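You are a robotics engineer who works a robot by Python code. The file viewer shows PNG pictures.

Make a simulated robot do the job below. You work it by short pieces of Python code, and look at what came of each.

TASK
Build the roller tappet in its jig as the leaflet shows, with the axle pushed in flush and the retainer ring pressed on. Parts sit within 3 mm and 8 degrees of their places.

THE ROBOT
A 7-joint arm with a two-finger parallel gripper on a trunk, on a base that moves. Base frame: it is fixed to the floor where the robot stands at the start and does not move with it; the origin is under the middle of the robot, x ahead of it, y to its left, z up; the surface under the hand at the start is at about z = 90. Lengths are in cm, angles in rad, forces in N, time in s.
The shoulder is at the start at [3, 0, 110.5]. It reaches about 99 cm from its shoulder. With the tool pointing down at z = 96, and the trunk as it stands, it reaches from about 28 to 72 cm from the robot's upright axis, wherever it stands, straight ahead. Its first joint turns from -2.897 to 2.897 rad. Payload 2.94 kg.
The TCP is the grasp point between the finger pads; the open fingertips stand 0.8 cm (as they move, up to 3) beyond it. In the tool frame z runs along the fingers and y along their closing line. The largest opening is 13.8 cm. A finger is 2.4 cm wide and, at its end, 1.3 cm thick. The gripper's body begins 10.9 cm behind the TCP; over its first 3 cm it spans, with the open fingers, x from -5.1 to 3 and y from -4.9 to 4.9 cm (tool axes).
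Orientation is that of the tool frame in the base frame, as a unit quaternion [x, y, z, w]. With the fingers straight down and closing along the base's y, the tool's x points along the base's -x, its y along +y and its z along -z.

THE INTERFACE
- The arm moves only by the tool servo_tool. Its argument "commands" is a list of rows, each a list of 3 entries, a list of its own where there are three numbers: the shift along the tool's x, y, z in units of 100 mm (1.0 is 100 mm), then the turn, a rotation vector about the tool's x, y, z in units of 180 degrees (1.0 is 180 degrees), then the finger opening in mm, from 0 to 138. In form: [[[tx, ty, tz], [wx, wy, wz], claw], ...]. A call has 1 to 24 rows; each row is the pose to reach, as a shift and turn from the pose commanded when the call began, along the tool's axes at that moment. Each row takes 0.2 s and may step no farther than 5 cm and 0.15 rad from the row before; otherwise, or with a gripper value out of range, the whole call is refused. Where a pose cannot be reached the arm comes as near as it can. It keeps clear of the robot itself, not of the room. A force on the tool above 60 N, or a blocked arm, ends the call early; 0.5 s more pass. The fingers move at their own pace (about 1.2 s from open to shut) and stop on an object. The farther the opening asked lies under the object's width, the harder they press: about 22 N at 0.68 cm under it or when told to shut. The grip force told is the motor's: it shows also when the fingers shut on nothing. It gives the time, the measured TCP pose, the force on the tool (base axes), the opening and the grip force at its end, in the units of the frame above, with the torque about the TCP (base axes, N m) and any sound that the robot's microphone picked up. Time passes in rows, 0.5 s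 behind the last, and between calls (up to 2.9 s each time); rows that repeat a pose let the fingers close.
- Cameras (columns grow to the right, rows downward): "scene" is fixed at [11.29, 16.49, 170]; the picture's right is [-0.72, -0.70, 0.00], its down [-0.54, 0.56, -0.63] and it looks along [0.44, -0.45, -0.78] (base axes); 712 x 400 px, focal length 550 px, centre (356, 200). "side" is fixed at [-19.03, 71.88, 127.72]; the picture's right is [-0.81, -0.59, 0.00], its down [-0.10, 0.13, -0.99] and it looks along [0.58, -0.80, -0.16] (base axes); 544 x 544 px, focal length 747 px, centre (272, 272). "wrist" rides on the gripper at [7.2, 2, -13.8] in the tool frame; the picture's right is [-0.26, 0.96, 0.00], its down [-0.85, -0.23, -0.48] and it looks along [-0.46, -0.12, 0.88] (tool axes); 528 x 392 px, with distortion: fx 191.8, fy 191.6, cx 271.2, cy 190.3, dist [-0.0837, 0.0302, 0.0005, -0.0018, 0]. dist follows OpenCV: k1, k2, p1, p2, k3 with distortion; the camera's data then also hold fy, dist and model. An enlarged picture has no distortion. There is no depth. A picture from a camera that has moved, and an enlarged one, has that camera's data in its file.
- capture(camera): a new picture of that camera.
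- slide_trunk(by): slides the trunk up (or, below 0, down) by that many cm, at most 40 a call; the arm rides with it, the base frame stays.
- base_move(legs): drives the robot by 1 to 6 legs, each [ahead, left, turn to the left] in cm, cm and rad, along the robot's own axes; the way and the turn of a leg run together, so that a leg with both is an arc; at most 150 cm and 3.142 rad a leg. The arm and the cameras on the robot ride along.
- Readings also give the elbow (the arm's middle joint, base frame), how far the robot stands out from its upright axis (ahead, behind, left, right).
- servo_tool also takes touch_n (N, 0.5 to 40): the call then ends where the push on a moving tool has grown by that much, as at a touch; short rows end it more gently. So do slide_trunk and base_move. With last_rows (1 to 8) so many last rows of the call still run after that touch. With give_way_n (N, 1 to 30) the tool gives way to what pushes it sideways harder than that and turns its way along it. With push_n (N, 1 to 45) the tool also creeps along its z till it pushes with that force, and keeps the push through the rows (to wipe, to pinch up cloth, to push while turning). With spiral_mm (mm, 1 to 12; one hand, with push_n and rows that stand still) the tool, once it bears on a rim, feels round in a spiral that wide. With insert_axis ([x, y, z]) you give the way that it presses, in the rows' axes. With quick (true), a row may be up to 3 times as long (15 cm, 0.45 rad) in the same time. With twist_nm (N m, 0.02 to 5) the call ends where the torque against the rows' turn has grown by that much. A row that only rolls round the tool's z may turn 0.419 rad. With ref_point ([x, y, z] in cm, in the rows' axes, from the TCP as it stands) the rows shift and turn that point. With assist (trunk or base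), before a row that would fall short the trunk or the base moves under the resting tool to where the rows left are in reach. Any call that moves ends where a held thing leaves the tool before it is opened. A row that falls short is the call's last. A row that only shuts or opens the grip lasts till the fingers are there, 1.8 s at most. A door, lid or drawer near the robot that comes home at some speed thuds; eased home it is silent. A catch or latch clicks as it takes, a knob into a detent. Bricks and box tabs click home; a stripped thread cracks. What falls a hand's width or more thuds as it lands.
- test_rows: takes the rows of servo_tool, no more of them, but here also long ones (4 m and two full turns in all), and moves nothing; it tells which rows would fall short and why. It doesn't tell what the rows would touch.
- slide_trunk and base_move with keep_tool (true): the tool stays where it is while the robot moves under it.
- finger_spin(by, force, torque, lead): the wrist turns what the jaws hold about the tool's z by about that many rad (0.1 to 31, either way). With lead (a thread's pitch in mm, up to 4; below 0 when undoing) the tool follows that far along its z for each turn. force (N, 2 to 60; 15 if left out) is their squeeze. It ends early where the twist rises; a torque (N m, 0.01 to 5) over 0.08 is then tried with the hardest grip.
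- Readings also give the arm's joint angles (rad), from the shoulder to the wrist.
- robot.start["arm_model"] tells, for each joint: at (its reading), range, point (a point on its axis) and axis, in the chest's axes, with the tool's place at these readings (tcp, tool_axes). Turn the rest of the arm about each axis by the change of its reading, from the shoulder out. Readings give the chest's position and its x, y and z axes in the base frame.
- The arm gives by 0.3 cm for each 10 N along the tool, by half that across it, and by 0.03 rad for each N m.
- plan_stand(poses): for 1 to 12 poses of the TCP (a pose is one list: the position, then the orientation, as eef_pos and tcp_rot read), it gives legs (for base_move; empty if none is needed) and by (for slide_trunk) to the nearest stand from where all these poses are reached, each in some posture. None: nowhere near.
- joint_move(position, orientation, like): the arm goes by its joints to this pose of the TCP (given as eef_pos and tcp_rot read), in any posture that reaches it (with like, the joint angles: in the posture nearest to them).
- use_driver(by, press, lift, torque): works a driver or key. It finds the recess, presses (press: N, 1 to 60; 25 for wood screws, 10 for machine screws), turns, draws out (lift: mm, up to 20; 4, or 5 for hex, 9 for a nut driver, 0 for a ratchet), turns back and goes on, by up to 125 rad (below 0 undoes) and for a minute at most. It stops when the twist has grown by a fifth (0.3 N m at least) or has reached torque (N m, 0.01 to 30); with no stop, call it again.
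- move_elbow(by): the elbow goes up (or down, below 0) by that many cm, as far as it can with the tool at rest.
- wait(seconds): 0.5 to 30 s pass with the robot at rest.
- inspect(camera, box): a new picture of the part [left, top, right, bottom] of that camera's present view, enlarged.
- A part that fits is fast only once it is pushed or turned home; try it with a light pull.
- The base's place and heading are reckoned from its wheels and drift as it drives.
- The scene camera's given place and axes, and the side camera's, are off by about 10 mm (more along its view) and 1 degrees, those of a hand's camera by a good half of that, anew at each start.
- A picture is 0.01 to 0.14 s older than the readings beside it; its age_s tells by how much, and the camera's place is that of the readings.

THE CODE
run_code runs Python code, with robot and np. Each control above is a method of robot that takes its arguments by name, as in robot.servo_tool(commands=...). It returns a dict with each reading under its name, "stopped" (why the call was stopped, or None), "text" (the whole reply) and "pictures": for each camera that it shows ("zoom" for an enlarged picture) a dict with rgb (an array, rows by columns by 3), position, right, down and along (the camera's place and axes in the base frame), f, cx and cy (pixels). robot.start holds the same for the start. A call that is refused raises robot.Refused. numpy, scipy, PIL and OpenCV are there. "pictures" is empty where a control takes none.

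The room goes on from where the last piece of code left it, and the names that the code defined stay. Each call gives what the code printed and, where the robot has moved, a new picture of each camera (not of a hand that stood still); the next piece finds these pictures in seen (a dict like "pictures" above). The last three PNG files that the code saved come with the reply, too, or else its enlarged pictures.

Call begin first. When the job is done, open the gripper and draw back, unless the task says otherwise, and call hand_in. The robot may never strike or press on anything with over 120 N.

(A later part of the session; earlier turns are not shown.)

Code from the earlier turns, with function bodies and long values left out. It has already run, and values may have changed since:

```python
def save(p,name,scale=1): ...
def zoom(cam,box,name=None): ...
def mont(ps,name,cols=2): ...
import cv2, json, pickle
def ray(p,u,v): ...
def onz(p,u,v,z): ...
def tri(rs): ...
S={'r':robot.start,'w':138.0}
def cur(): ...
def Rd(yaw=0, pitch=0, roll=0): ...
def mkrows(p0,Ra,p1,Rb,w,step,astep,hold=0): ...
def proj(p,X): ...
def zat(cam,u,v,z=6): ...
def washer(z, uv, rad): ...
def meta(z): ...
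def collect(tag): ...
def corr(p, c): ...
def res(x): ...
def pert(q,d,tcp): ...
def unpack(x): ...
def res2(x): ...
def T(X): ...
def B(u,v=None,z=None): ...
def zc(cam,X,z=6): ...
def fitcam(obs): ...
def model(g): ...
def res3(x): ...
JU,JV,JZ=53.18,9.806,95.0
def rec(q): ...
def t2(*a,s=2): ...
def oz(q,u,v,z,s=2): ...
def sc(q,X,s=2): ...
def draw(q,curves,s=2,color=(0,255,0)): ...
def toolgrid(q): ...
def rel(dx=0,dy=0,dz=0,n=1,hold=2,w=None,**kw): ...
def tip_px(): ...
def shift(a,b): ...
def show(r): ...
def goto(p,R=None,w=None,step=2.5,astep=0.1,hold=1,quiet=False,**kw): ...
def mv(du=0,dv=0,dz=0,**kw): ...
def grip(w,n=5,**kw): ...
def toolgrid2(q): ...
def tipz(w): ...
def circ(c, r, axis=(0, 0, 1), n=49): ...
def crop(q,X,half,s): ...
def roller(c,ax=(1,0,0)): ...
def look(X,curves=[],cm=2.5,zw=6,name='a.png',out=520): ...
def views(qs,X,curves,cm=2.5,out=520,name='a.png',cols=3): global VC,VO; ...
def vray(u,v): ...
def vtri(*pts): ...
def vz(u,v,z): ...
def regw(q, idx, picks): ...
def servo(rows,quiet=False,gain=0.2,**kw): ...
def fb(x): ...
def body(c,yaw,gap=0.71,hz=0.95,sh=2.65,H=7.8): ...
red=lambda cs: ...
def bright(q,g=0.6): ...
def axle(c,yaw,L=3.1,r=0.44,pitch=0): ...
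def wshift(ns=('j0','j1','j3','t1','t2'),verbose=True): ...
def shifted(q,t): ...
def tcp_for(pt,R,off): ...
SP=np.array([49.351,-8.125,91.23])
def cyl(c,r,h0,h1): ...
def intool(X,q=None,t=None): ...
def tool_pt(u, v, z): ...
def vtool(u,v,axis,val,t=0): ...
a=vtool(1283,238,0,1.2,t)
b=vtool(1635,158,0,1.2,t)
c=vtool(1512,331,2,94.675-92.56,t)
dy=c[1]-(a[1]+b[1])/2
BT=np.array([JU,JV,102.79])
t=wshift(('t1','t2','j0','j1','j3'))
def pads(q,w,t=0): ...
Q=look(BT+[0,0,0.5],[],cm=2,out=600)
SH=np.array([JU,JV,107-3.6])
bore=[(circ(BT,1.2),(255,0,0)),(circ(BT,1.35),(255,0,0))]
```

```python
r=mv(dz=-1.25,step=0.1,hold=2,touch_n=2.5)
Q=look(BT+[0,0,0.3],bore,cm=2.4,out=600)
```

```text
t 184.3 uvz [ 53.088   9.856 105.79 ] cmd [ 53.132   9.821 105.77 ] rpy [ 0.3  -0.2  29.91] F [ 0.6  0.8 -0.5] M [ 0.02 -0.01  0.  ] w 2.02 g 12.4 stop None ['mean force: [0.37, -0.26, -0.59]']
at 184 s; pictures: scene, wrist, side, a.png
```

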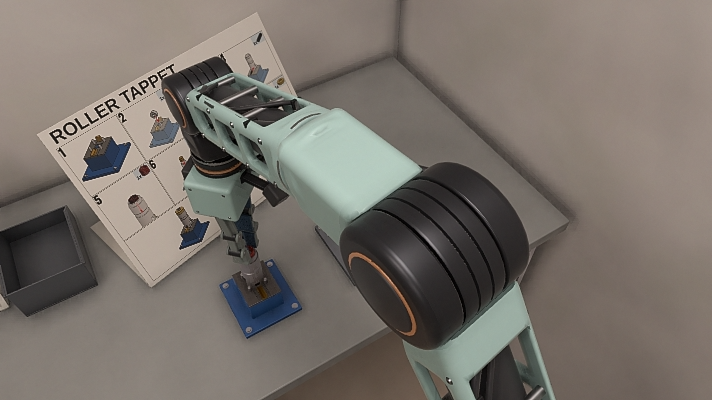

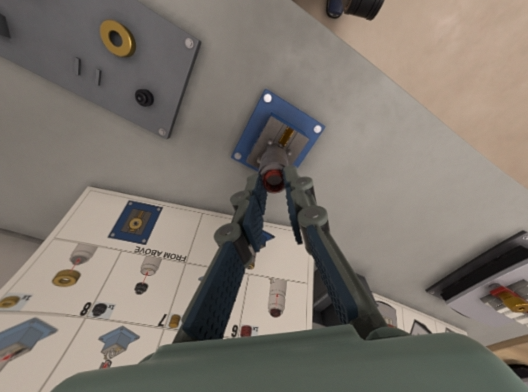

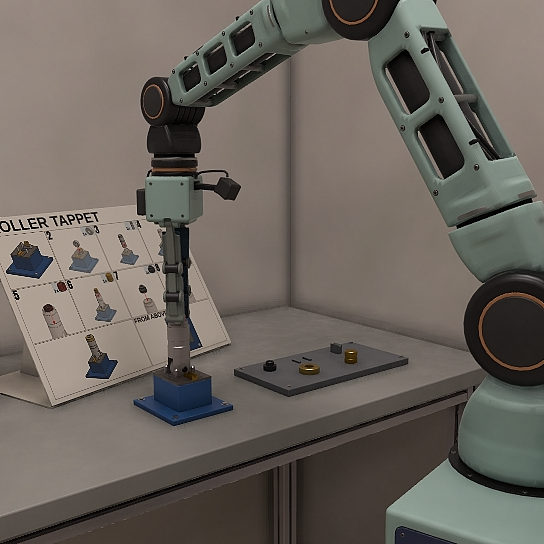

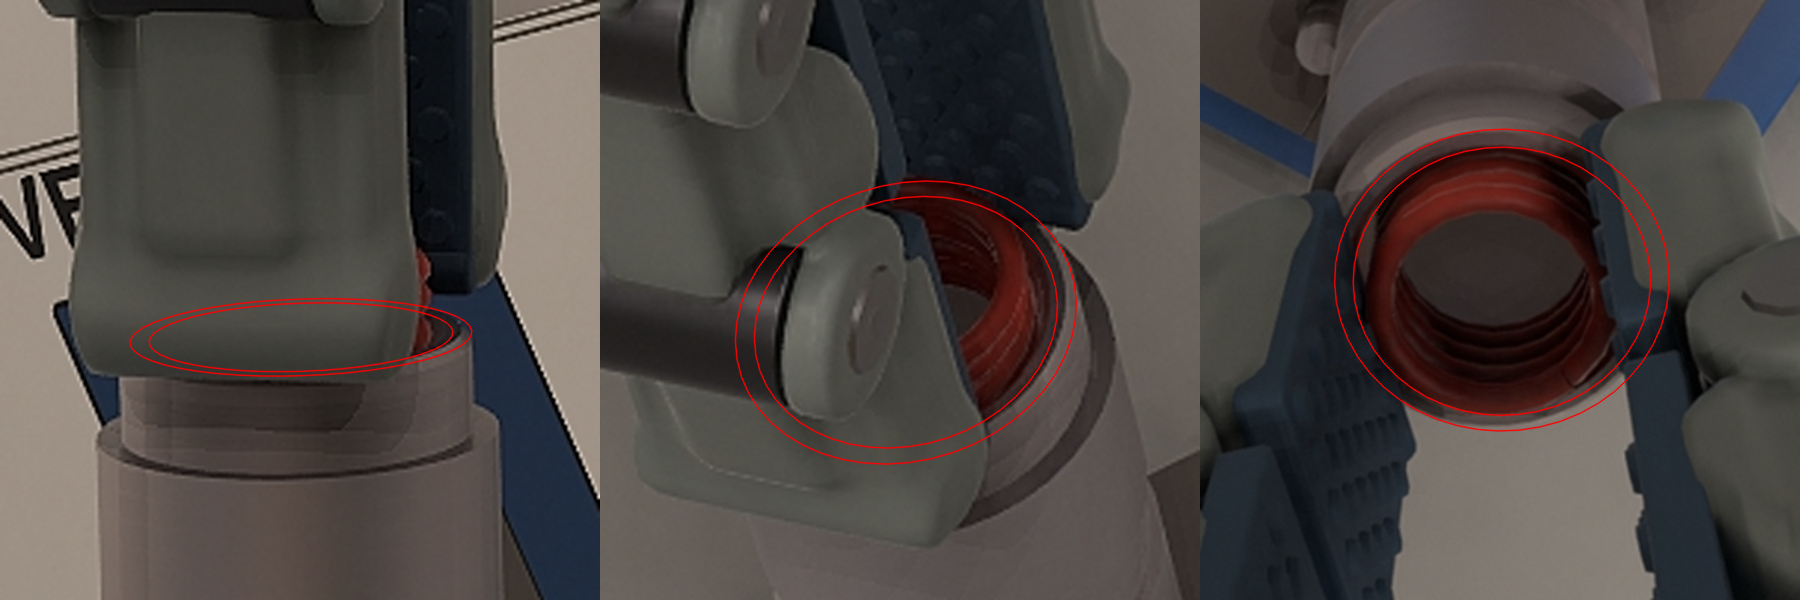

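```python
servo([[[0,0,0],[0,0,0],w] for w in (20,25,25,25)])
mv(dz=2,step=0.7)
def look_down():
    R=Rd(30); cam=R.apply([7.4,2.03,-13.1])
    return goto(B(BT)+[0,0,18]-cam,R,w=60,hold=3)
look_down()
t=wshift(('t1','t2','j0','j1','j3'))
q=shifted(zc('wrist',B(BT)),t); print(T(q['position']))
views([bright(q,0.5)],BT,bore,cm=2.2,out=800)
```

```text
t 185.5 uvz [ 53.088   9.856 105.79 ] cmd [ 53.132   9.821 105.77 ] rpy [ 0.3  -0.2  29.91] F [0.3 0.5 0.8] M [-0.03 -0.03  0.03] w 2.44 g 0.0 stop None ['mean force: [-0.12, 0.04, -0.15]']
t 186.5 uvz [ 53.145   9.799 107.81 ] cmd [ 53.132   9.821 107.77 ] rpy [ 0.3  -0.2  29.91] F [ 0.3  0.4 -0.1] M [ 0.02  0.01 -0.02] w 2.44 g 0.1 stop None []
t 187.9 uvz [ 59.759  13.59  107.56 ] cmd [ 59.83   13.6   107.664] rpy [-0.17 -0.19 29.91] F [0.4 0.4 1.5] M [0.01 0.03 0.  ] w 5.98 g 0.1 stop None ['mean force: [0.26, 0.13, -0.26]']
wrist shift [ 0.102 -0.104  0.057] ['t2', 'j0', 'j1', 'j3'] [ 0.2  1.  -0.2 -0.4  0.1 -0.6 -0.2  0.2] true tcp [ 59.861  13.486 107.617]
[ 53.105   9.806 120.935]
at 188 s; pictures: scene, wrist, side, a.png
```

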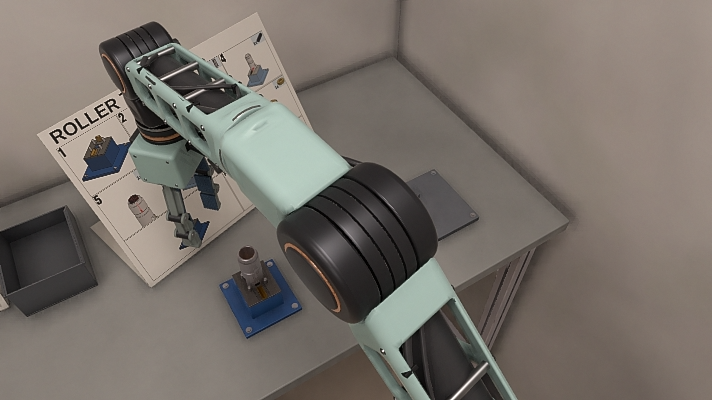

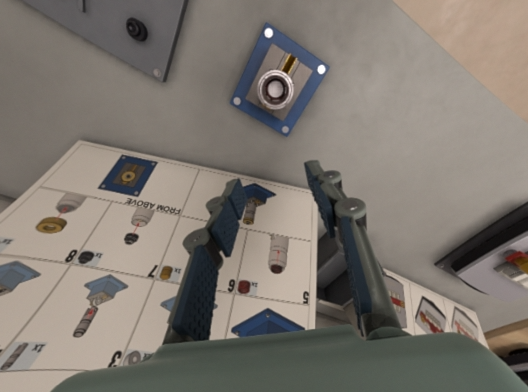

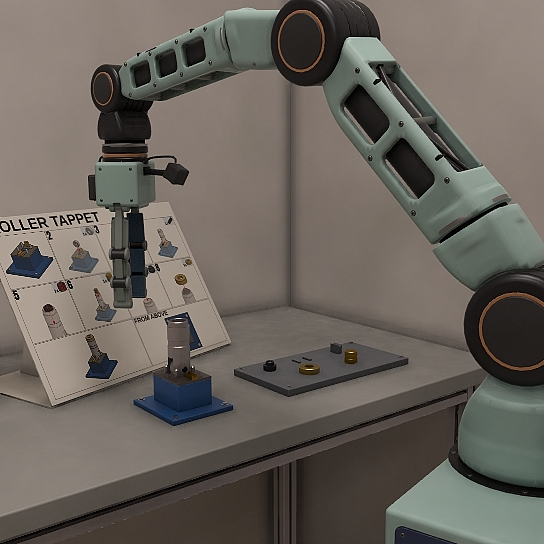

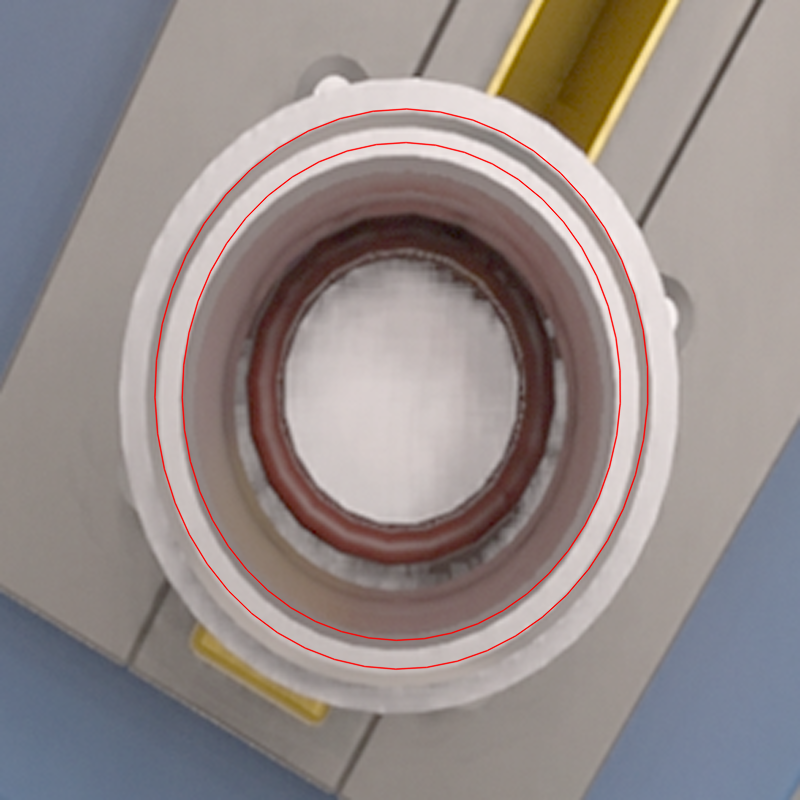

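```python
a=zat('side',207,313,6) if False else None
goto(B(56,6,112),Rd(0,-25),w=130,hold=3)
W=robot.capture(camera='wrist')['pictures']['wrist']; save(W,'a.png',2)
```

```text
t 190.0 uvz [ 55.905   5.797 111.93 ] cmd [ 55.981   5.959 111.986] rpy [ -0.07 -25.07  -0.22] F [-0.7 -0.7  0. ] M [-0.03 -0.01 -0.01] w 12.99 g 0.1 stop None ['mean force: [-0.33, -0.47, -0.01]']
at 190 s; pictures: scene, wrist, side, a.png
```

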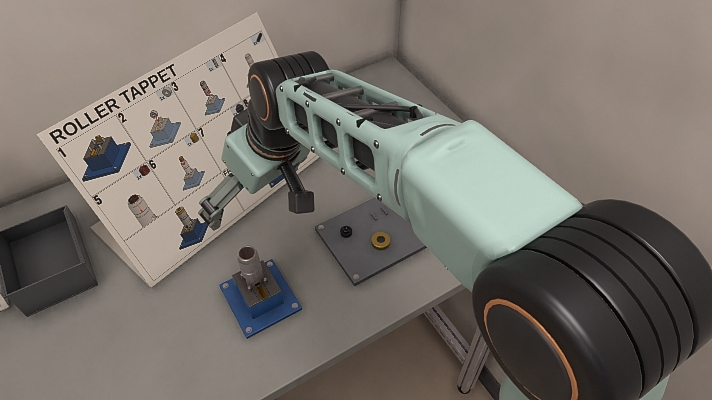

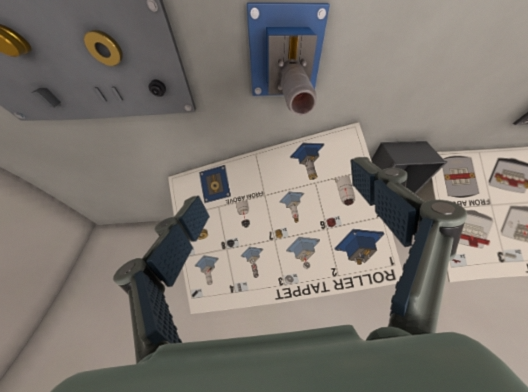

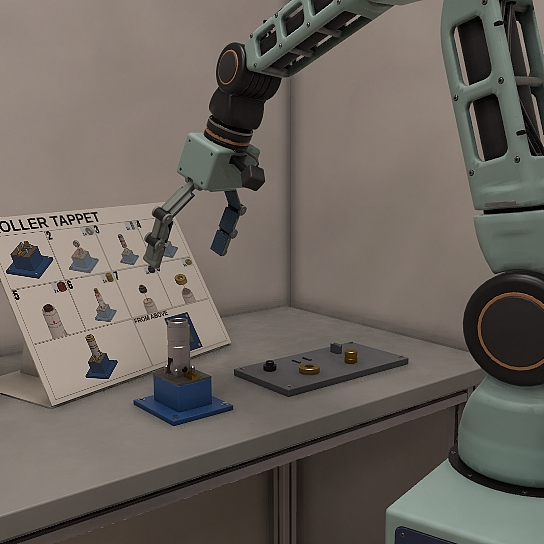

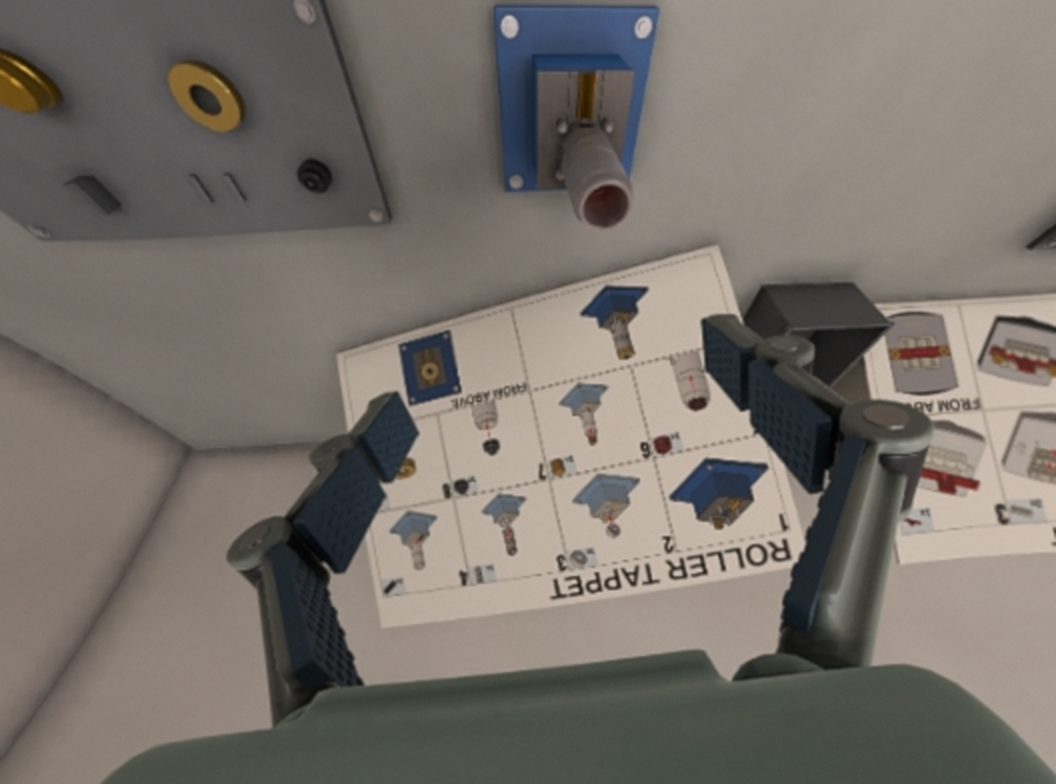

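```python
PL=np.array([50.431,-21.907,91.23])
goto(B(51,-8,110),Rd(20),w=40,hold=0)
goto(B(PL[0],PL[1],100),Rd(30),w=32,hold=3)
def pix(cam,u,v,half,out=500):
    z=zat(cam,u,v); base=robot.start['pictures'][cam]; k=z['f']/base['f']
    uu=(u-base['cx'])*k+z['cx']; vv=(v-base['cy'])*k+z['cy']; h=int(half*k)
    im=np.asarray(z['rgb'])[int(vv)-h:int(vv)+h,int(uu)-h:int(uu)+h]
    return bright({'rgb':cv2.resize(im,(out,out),interpolation=cv2.INTER_CUBIC)},0.7)
mont([pix('side',109.5,278.5,8),pix('side',97,293,10),pix('side',351,357,10),pix('side',151,269,8),pix('side',143,290,9),pix('side',269,366,10)],'a.png',3)
```

```text
t 191.7 uvz [ 51.049  -7.917 110.16 ] cmd [ 51.01   -7.983 110.032] rpy [-0.09  0.13 20.15] F [0.5 0.3 0.5] M [-0.01 -0.02  0.01] w 3.95 g 0.0 stop None []
t 193.8 uvz [ 50.542 -21.905 100.09 ] cmd [ 50.453 -21.907 100.018] rpy [ 0.16 -0.28 30.02] F [ 0.4  1.1 -0.4] M [ 0.01 -0.02 -0.01] w 3.16 g 0.1 stop None ['mean force: [-0.31, -0.15, -0.27]']
at 194 s; pictures: scene, wrist, side, a.png
```

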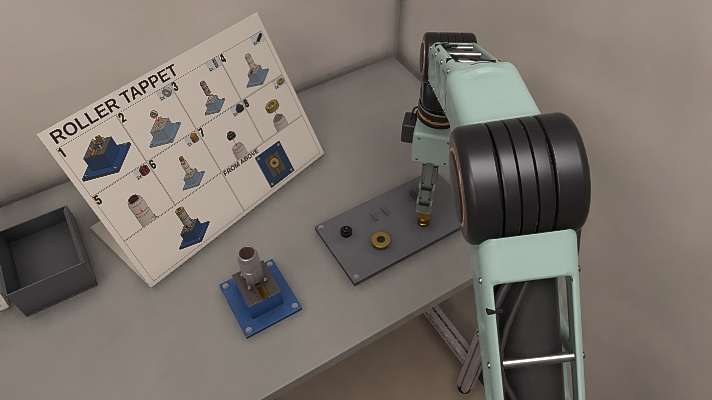

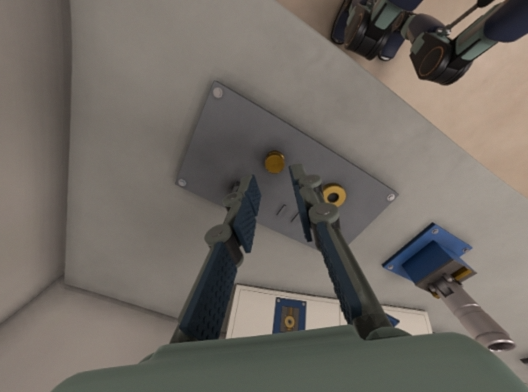

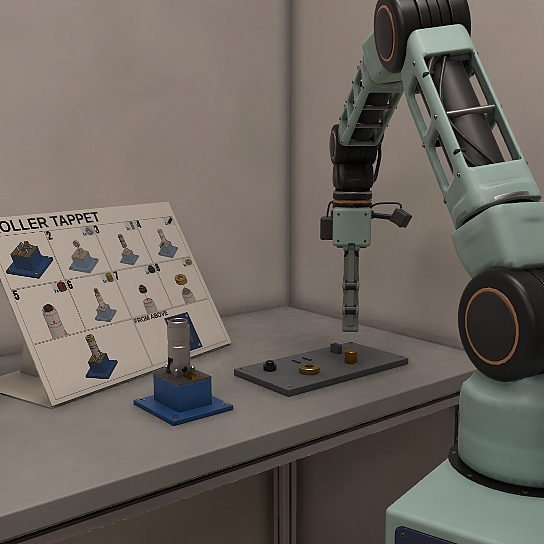

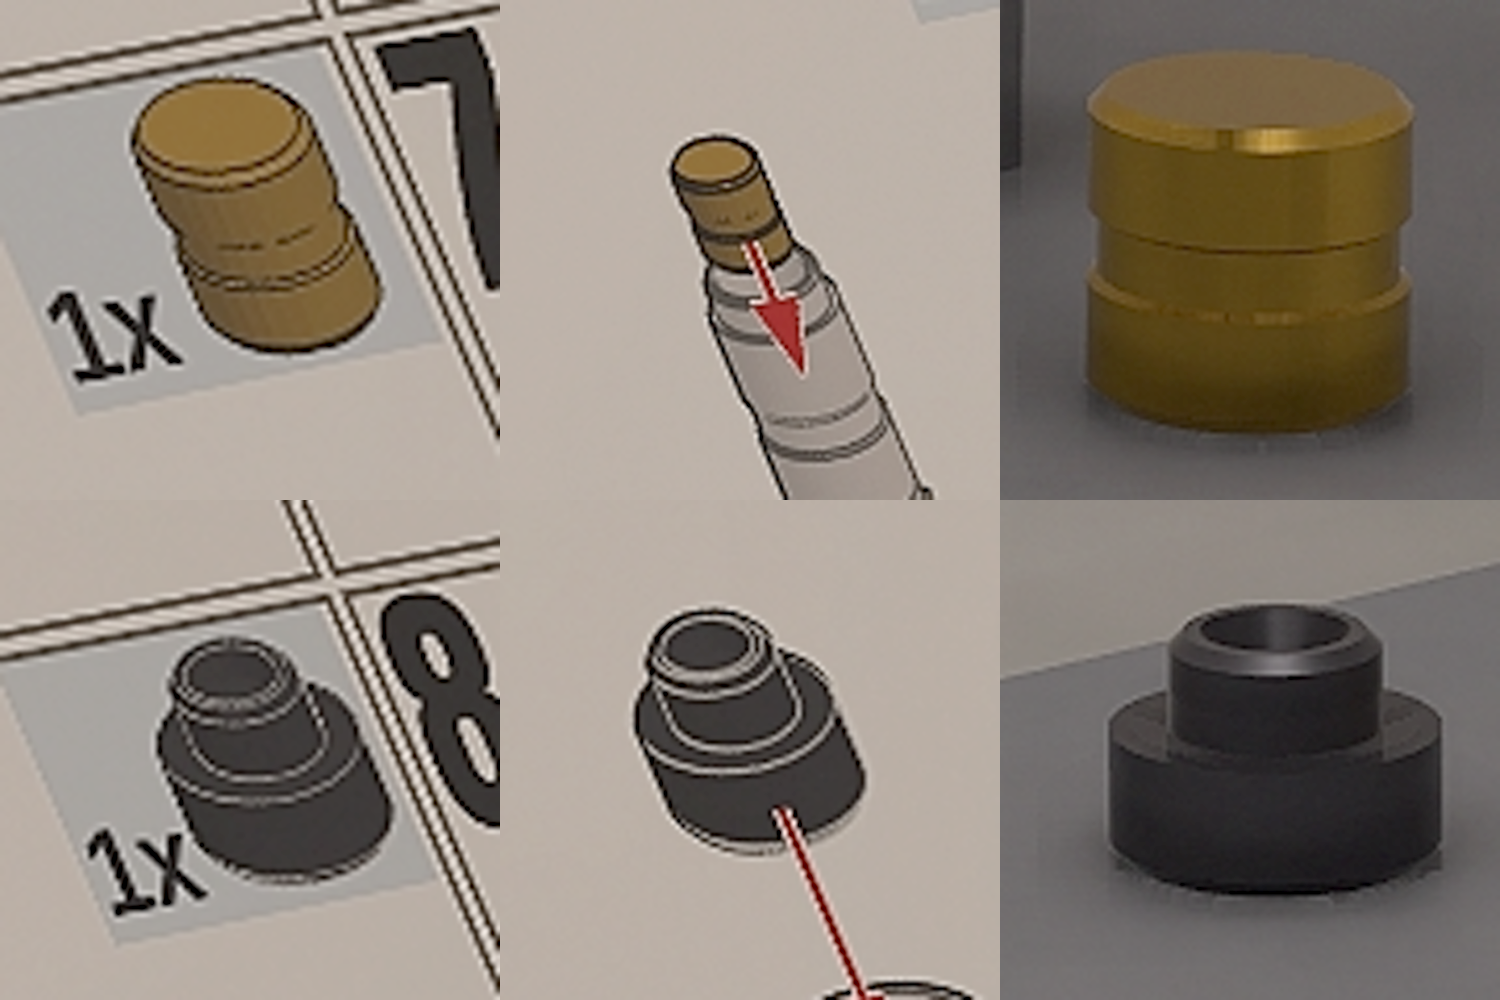

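```python
goto(B(PL[0]+0.02,PL[1]-0.05,97),w=30,step=1,hold=1,gain=0)
goto(B(PL[0]+0.02,PL[1]-0.05,95.45),step=0.4,hold=2,touch_n=3,gain=0)
t=wshift(('t0','t1','t2','t3','j0','j3'))
print('in tool',intool(PL+[0,0,1.8],t=t))
Q=look(PL+[0,0,1.5],[],cm=2,out=600); Q[2]=shifted(Q[2],t)
views(Q,PL+[0,0,1.5],cyl(PL,1.085,0.1,2.03)+[circ(PL+[0,0,2.13],0.98)]+pads(Q[2],S['r']['width'],t),cm=2.4,out=600)
```

```text
t 195.1 uvz [ 50.51  -22.017  96.98 ] cmd [ 50.451 -21.957  97.   ] rpy [ 0.16 -0.28 30.02] F [ 1.  -1.1  0.3] M [-0.02  0.03 -0.01] w 2.96 g 0.0 stop None []
t 196.5 uvz [ 50.602 -22.055  95.52 ] cmd [ 50.451 -21.957  95.45 ] rpy [ 0.16 -0.28 30.02] F [-0.1  0.1 -0.4] M [ 0.    0.02 -0.03] w 2.96 g 0.1 stop None ['mean force: [-0.3, 0.19, -0.32]']
wrist shift [ 0.108 -0.02   0.008] ['t0', 't1', 't3', 'j0', 'j3'] [ 0.2  0.1  1.2 -0.1 -1.   2.1 -0.7 -1.4  0.3 -1.3] true tcp [ 50.71  -22.074  95.528]
in tool [0.091 0.309 2.499]
at 197 s; pictures: scene, wrist, side, a.png
```

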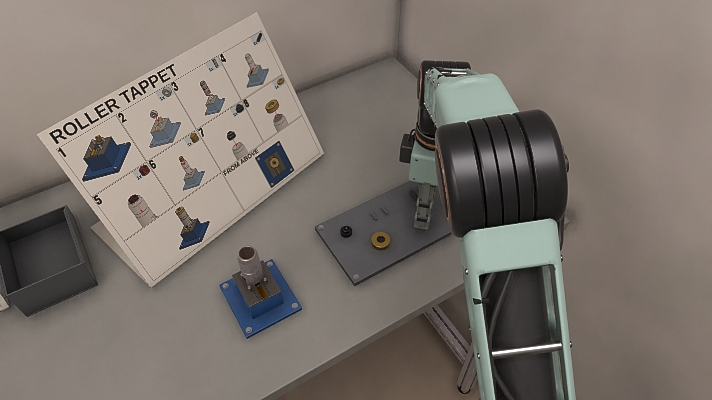

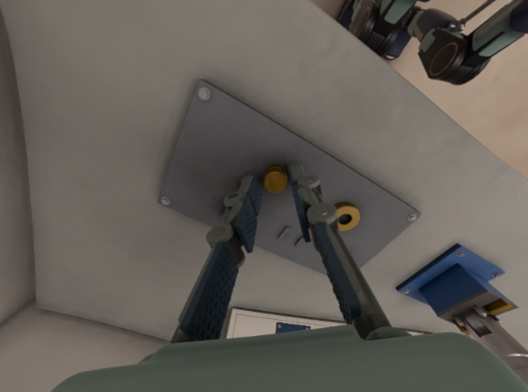

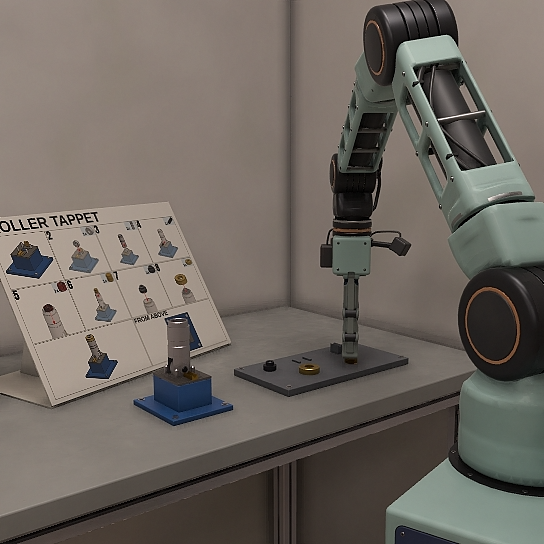

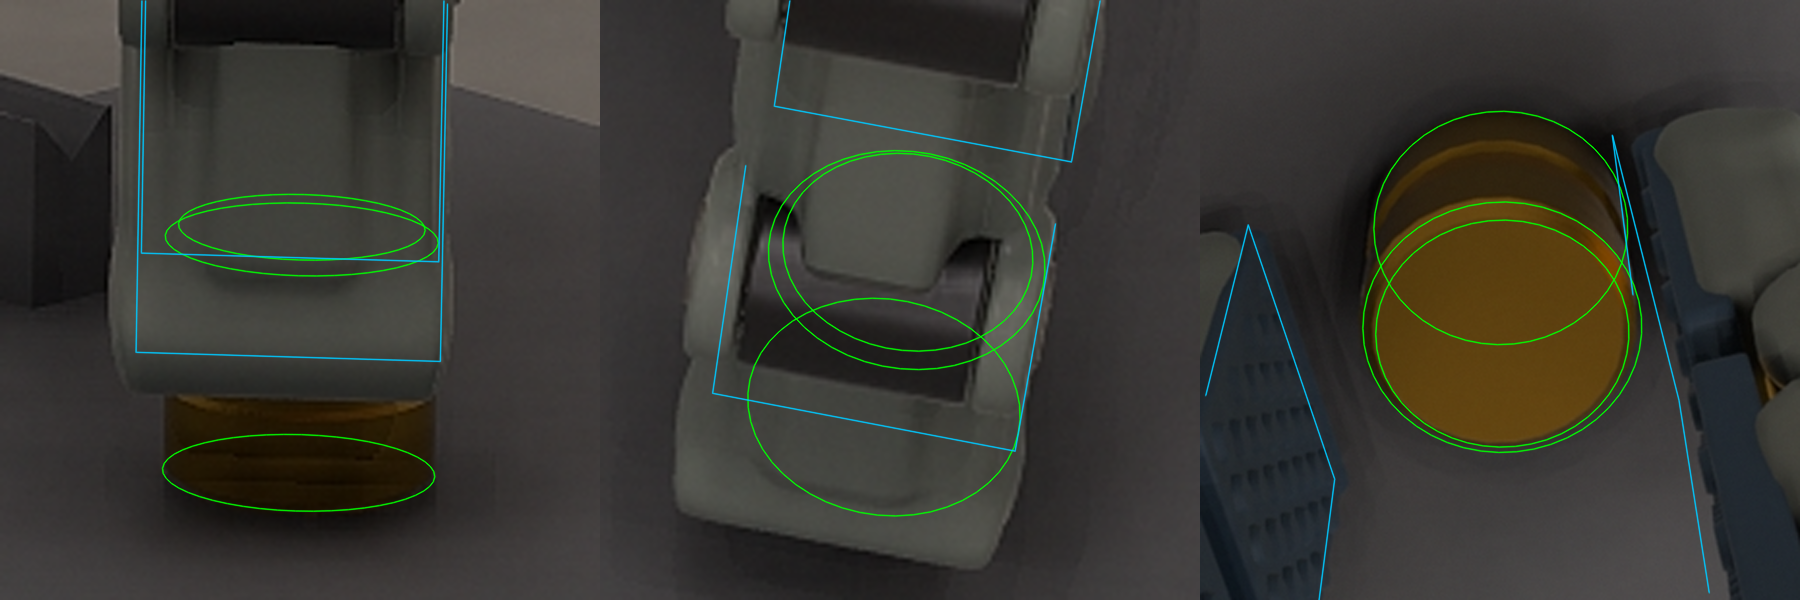

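```python
goto(S['cp']+S['cR'].apply([0.12,0.2,0.05]),gain=0)
servo([[[0,0,0],[0,0,0],w] for w in (26,23,20,17,15,15,15)])
Q=look(PL+[0,0,1.5],cyl(PL,1.085,0.1,2.03),cm=2.4,out=600,name='b.png')
mv(dz=1.5,step=0.5); mv(dz=6,step=1.5,hold=0)
goto(B(51,-10,110),hold=0)
goto(B(JU,JV,109.5),hold=1)
goto(B(JU-0.05,JV-0.03,107.55),step=0.5,hold=3,touch_n=3)
t=wshift(('t1','t2','j0','j1','j3'))
Q=look(BT+[0,0,0.5],[],cm=2,out=600); Q[2]=shifted(Q[2],t)
PH=np.array([JU,JV,107.55-4.2])
def plunger(c): return cyl(c,1.085,0.1,2.03)+[circ(np.array(c)+[0,0,2.13],0.98)]
views([bright(q,0.8) for q in Q],BT+[0,0,1.0],plunger(PH)+bore,cm=2.4,out=600)
```

```text
t 197.1 uvz [ 50.209 -21.901  95.4  ] cmd [ 50.225 -21.9    95.4  ] rpy [ 0.16 -0.28 30.02] F [-0.2  0.4  0.1] M [-0.01 -0.01  0.  ] w 2.96 g 0.1 stop None []
t 198.9 uvz [ 50.219 -21.899  95.41 ] cmd [ 50.225 -21.9    95.4  ] rpy [ 0.16 -0.28 30.02] F [-0.3  0.   0.5] M [ 0.01 -0.02  0.01] w 2.18 g 17.8 stop None ['mean force: [0.07, -0.02, -0.15]']
t 199.9 uvz [ 50.332 -21.972  96.95 ] cmd [ 50.225 -21.9    96.9  ] rpy [ 0.08 -0.14 30.02] F [ 0.5 -0.7  0.1] M [0.01 0.02 0.  ] w 2.18 g 17.5 stop None []
t 201.1 uvz [ 50.328 -21.921 102.87 ] cmd [ 50.225 -21.9   102.9  ] rpy [ 0.08 -0.14 30.02] F [-0.3  0.6 -1.3] M [ 0.01  0.04 -0.01] w 2.18 g 17.4 stop None []
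t 202.7 uvz [ 51.031 -10.014 109.89 ] cmd [ 51.006 -10.003 109.978] rpy [ 0.08 -0.14 30.02] F [ 0.2 -0.  -1.1] M [-0.    0.04  0.01] w 2.18 g 17.4 stop None []
t 204.9 uvz [ 53.161   9.855 109.41 ] cmd [ 53.176   9.816 109.482] rpy [ 0.08 -0.14 30.02] F [ 0.1 -0.3 -0.3] M [0.   0.02 0.02] w 2.18 g 17.3 stop None []
t 206.4 uvz [ 53.145   9.799 107.58 ] cmd [ 53.133   9.781 107.556] rpy [ 0.16 -0.28 30.02] F [-0.4 -0.1 -1.3] M [ 0.01 -0.03 -0.04] w 2.18 g 17.0 stop None ['mean force: [0.29, 0.41, -0.59]']
wrist shift [-0.024  0.036  0.022] ['t1', 't2', 'j0', 'j1', 'j3'] [ 0.2 -0.1  0.  -0.1 -0.2  0.1  0.2  0.2 -0.2 -0.1] true tcp [ 53.121   9.835 107.602]
at 206 s; pictures: scene, wrist, side, b.png, a.png
```

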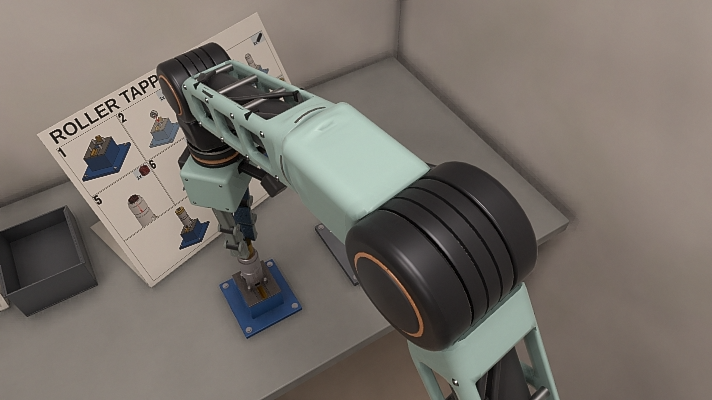

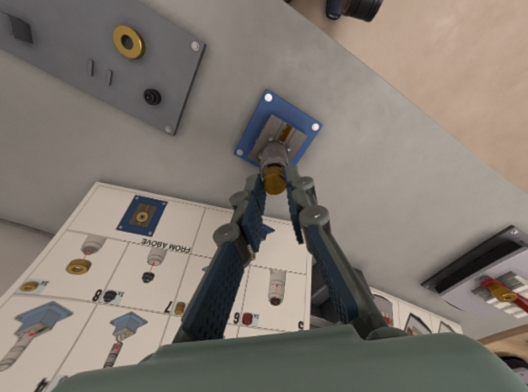

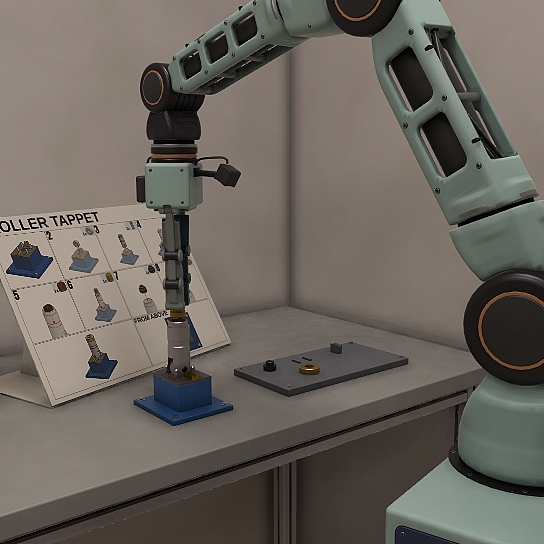

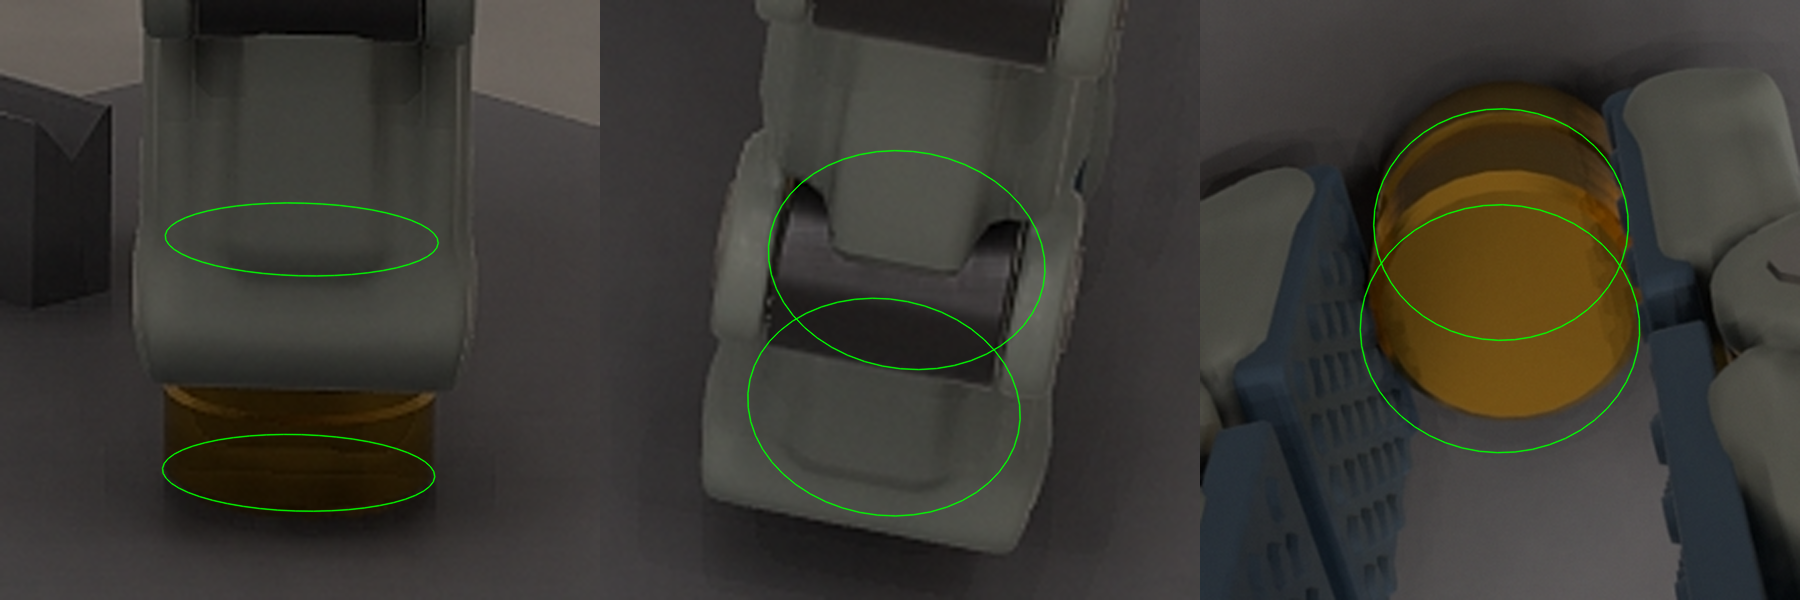

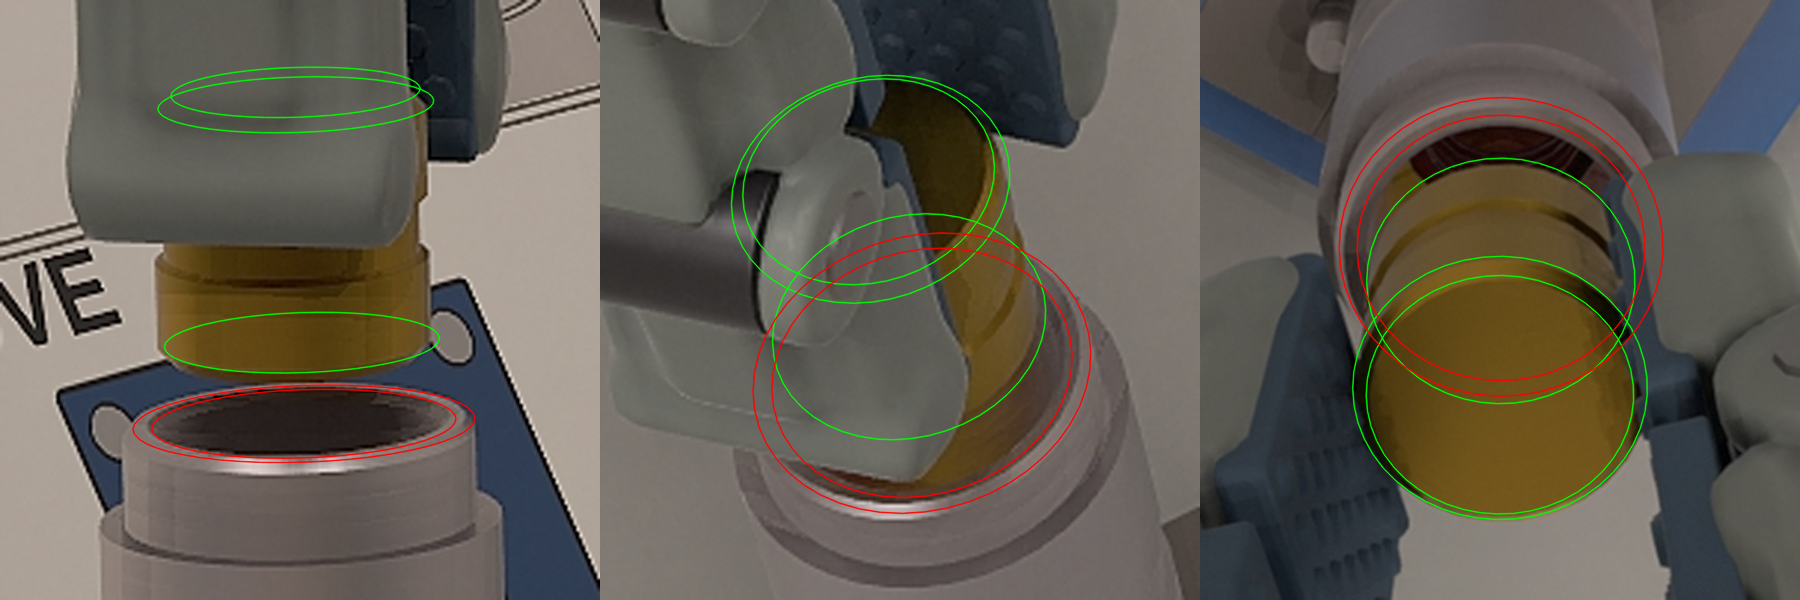

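```python
r=mv(dz=-1.78,step=0.09,hold=2,touch_n=3)
Q=look(BT+[0,0,0.3],bore,cm=2.4,out=600)
```

```text
t 211.0 uvz [ 53.078   9.739 105.73 ] cmd [ 53.133   9.781 105.776] rpy [ 0.08 -0.14 30.02] F [-0.4  0.1 -0.9] M [ 0.   -0.01  0.01] w 2.18 g 17.2 stop None ['mean force: [-0.09, -0.41, -0.62]']
at 211 s; pictures: scene, wrist, side, a.png
```

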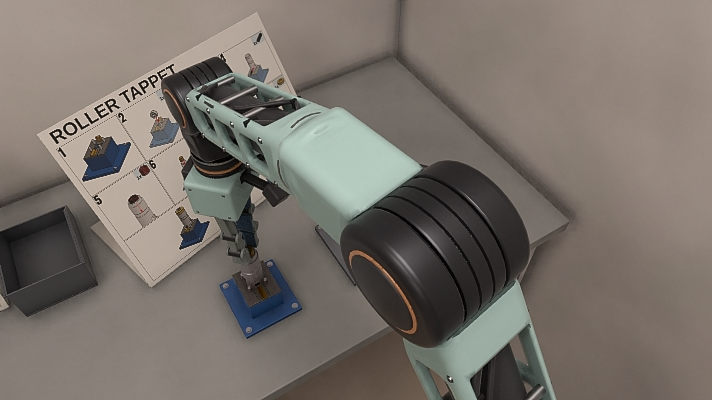

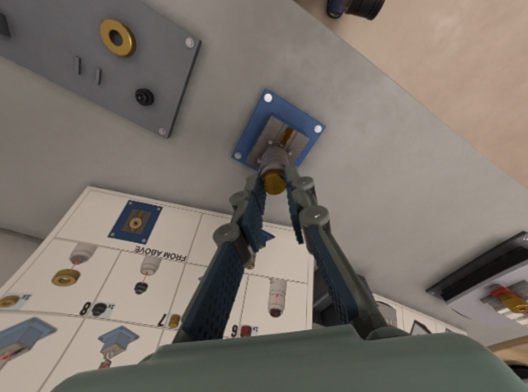

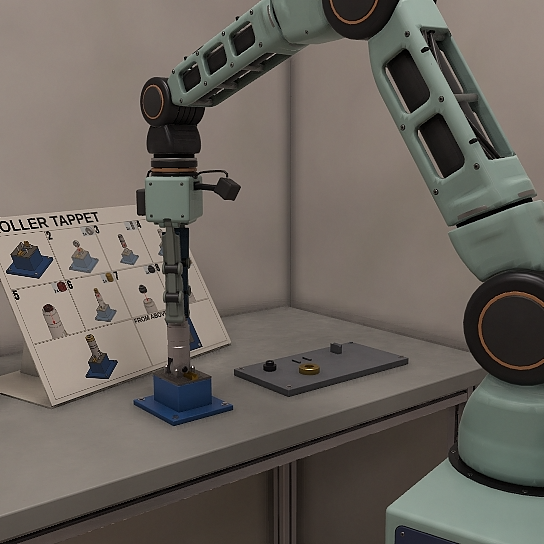

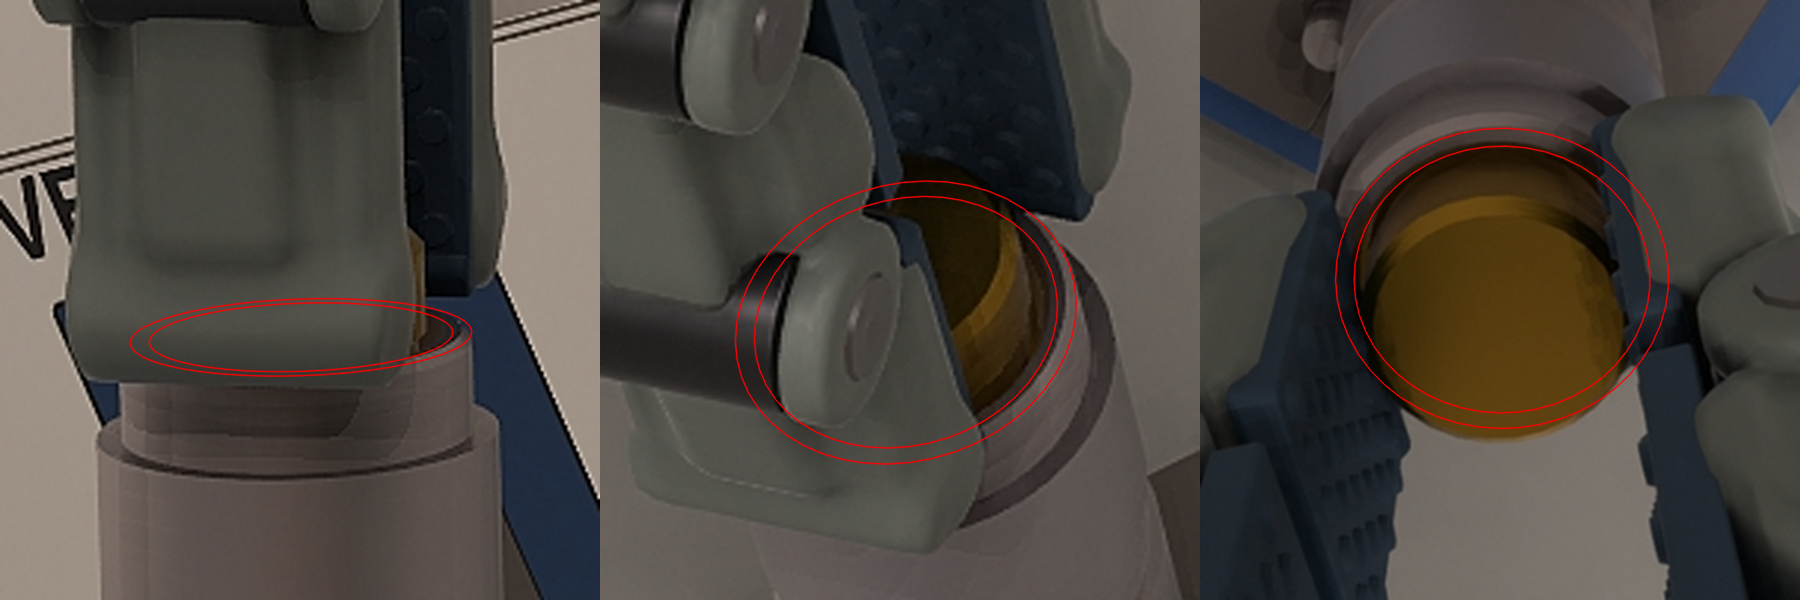

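```python
servo([[[0,0,0],[0,0,0],w] for w in (21,27,27,27)])
mv(dz=2.5,step=0.7)
goto(B(53,2,109),w=40,hold=2)
t=wshift(('t1','t2','j0','j1','j3'))
Q=look(BT,[],cm=2,out=600); Q[2]=shifted(Q[2],t)
views([bright(q,0.7) for q in Q],BT,bore+[circ(BT-[0,0,d],0.98) for d in (1.0,)],cm=2.2,out=600)
```

```text
t 212.4 uvz [ 53.078   9.739 105.73 ] cmd [ 53.133   9.781 105.776] rpy [ 0.08 -0.14 30.02] F [0.3 0.5 0.1] M [ 0.03  0.01 -0.01] w 2.65 g 0.0 stop None ['mean force: [0.17, -0.05, -0.22]']
t 213.5 uvz [ 53.146   9.872 108.28 ] cmd [ 53.133   9.781 108.276] rpy [ 0.16 -0.28 30.02] F [ 0.8  0.  -0.3] M [0.   0.   0.05] w 2.65 g 0.1 stop None []
t 215.0 uvz [ 52.947   1.96  109.02 ] cmd [ 52.989   1.992 109.004] rpy [ 0.16 -0.28 30.02] F [-0.9 -0.1 -0.6] M [-0.01 -0.01 -0.02] w 4.02 g 0.1 stop None ['mean force: [-0.14, -0.24, 0.1]']
wrist shift [-0.054  0.073 -0.06 ] ['t1', 't2', 'j0', 'j1', 'j3'] [-0.3  0.2  0.2  0.4 -0.1 -0.2  0.1 -0.3  0.2 -0.2] true tcp [ 52.893   2.033 108.96 ]
at 215 s; pictures: scene, wrist, side, a.png
```

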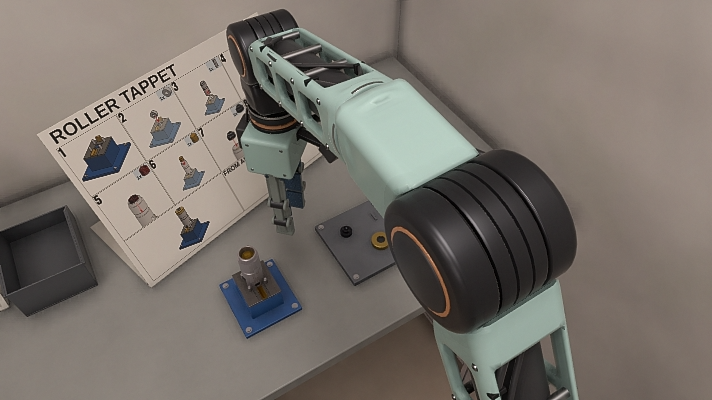

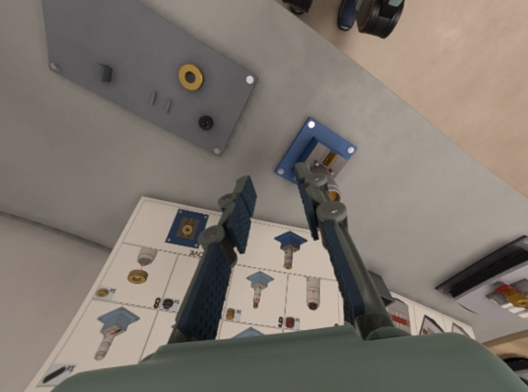

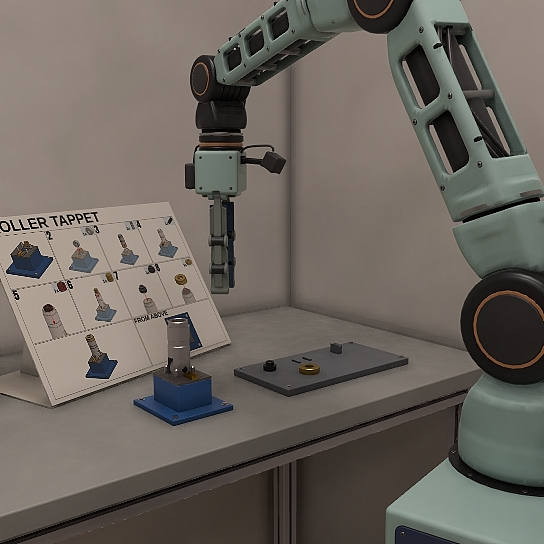

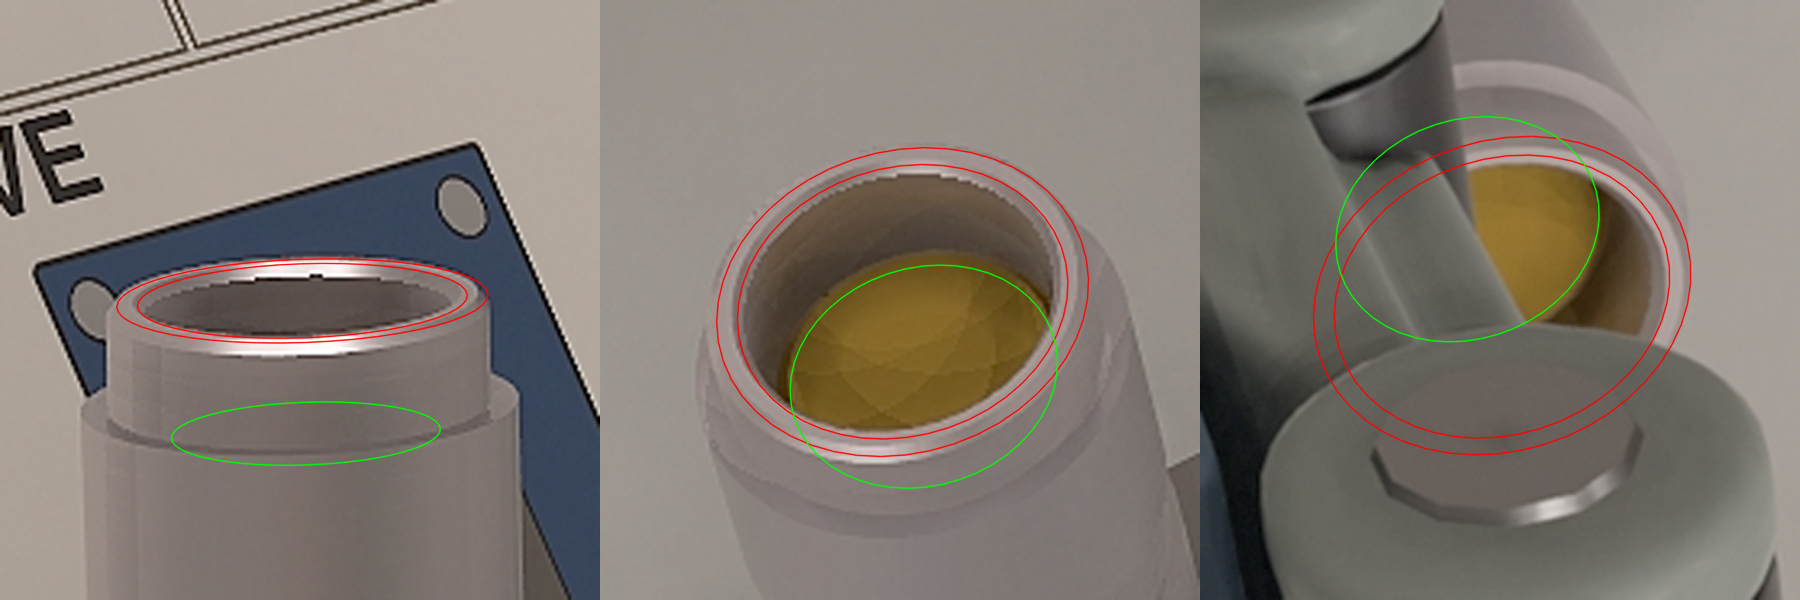

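```python
CP=np.array([55.767,-8.804,91.23])
def cap(c): c=np.array(c,float); return cyl(c,1.085,0.1,0.85)+[circ(c+[0,0,1.4],0.695),circ(c+[0,0,1.5],0.5)]
goto(B(CP[0],CP[1],100),w=24,hold=1)
goto(B(CP[0]+0.03,CP[1]-0.05,96.2),step=1,hold=2)
t=wshift(('t0','t1','t2','t3','j0','j3'))
print('in tool',intool(CP+[0,0,1.2],t=t))
Q=look(CP+[0,0,1.2],[],cm=2,out=600); Q[2]=shifted(Q[2],t)
views([bright(q,0.6) for q in Q],CP+[0,0,1.2],cap(CP)+pads(Q[2],S['r']['width'],t),cm=2.4,out=600)
```

```text
t 216.7 uvz [ 55.846  -8.899 100.07 ] cmd [ 55.783  -8.823 100.014] rpy [ 0.16 -0.28 30.02] F [0.5 0.2 0.1] M [-0.01 -0.01 -0.05] w 2.43 g 0.1 stop None []
t 218.1 uvz [55.808 -9.065 96.24 ] cmd [55.799 -8.896 96.208] rpy [ 0.08 -0.14 30.02] F [0.  0.3 0. ] M [-0.02  0.   -0.04] w 2.43 g 0.1 stop None ['mean force: [0.11, 0.28, 0.18]']
wrist shift [-0.096 -0.012  0.057] ['t1', 't2', 'j0', 'j3'] [ 0.4  0.  -0.2  0.5 -0.1 -0.3 -0.2 -0.3] true tcp [55.712 -9.077 96.297]
in tool [-0.223  0.148  3.868]
at 218 s; pictures: scene, wrist, side, a.png
```

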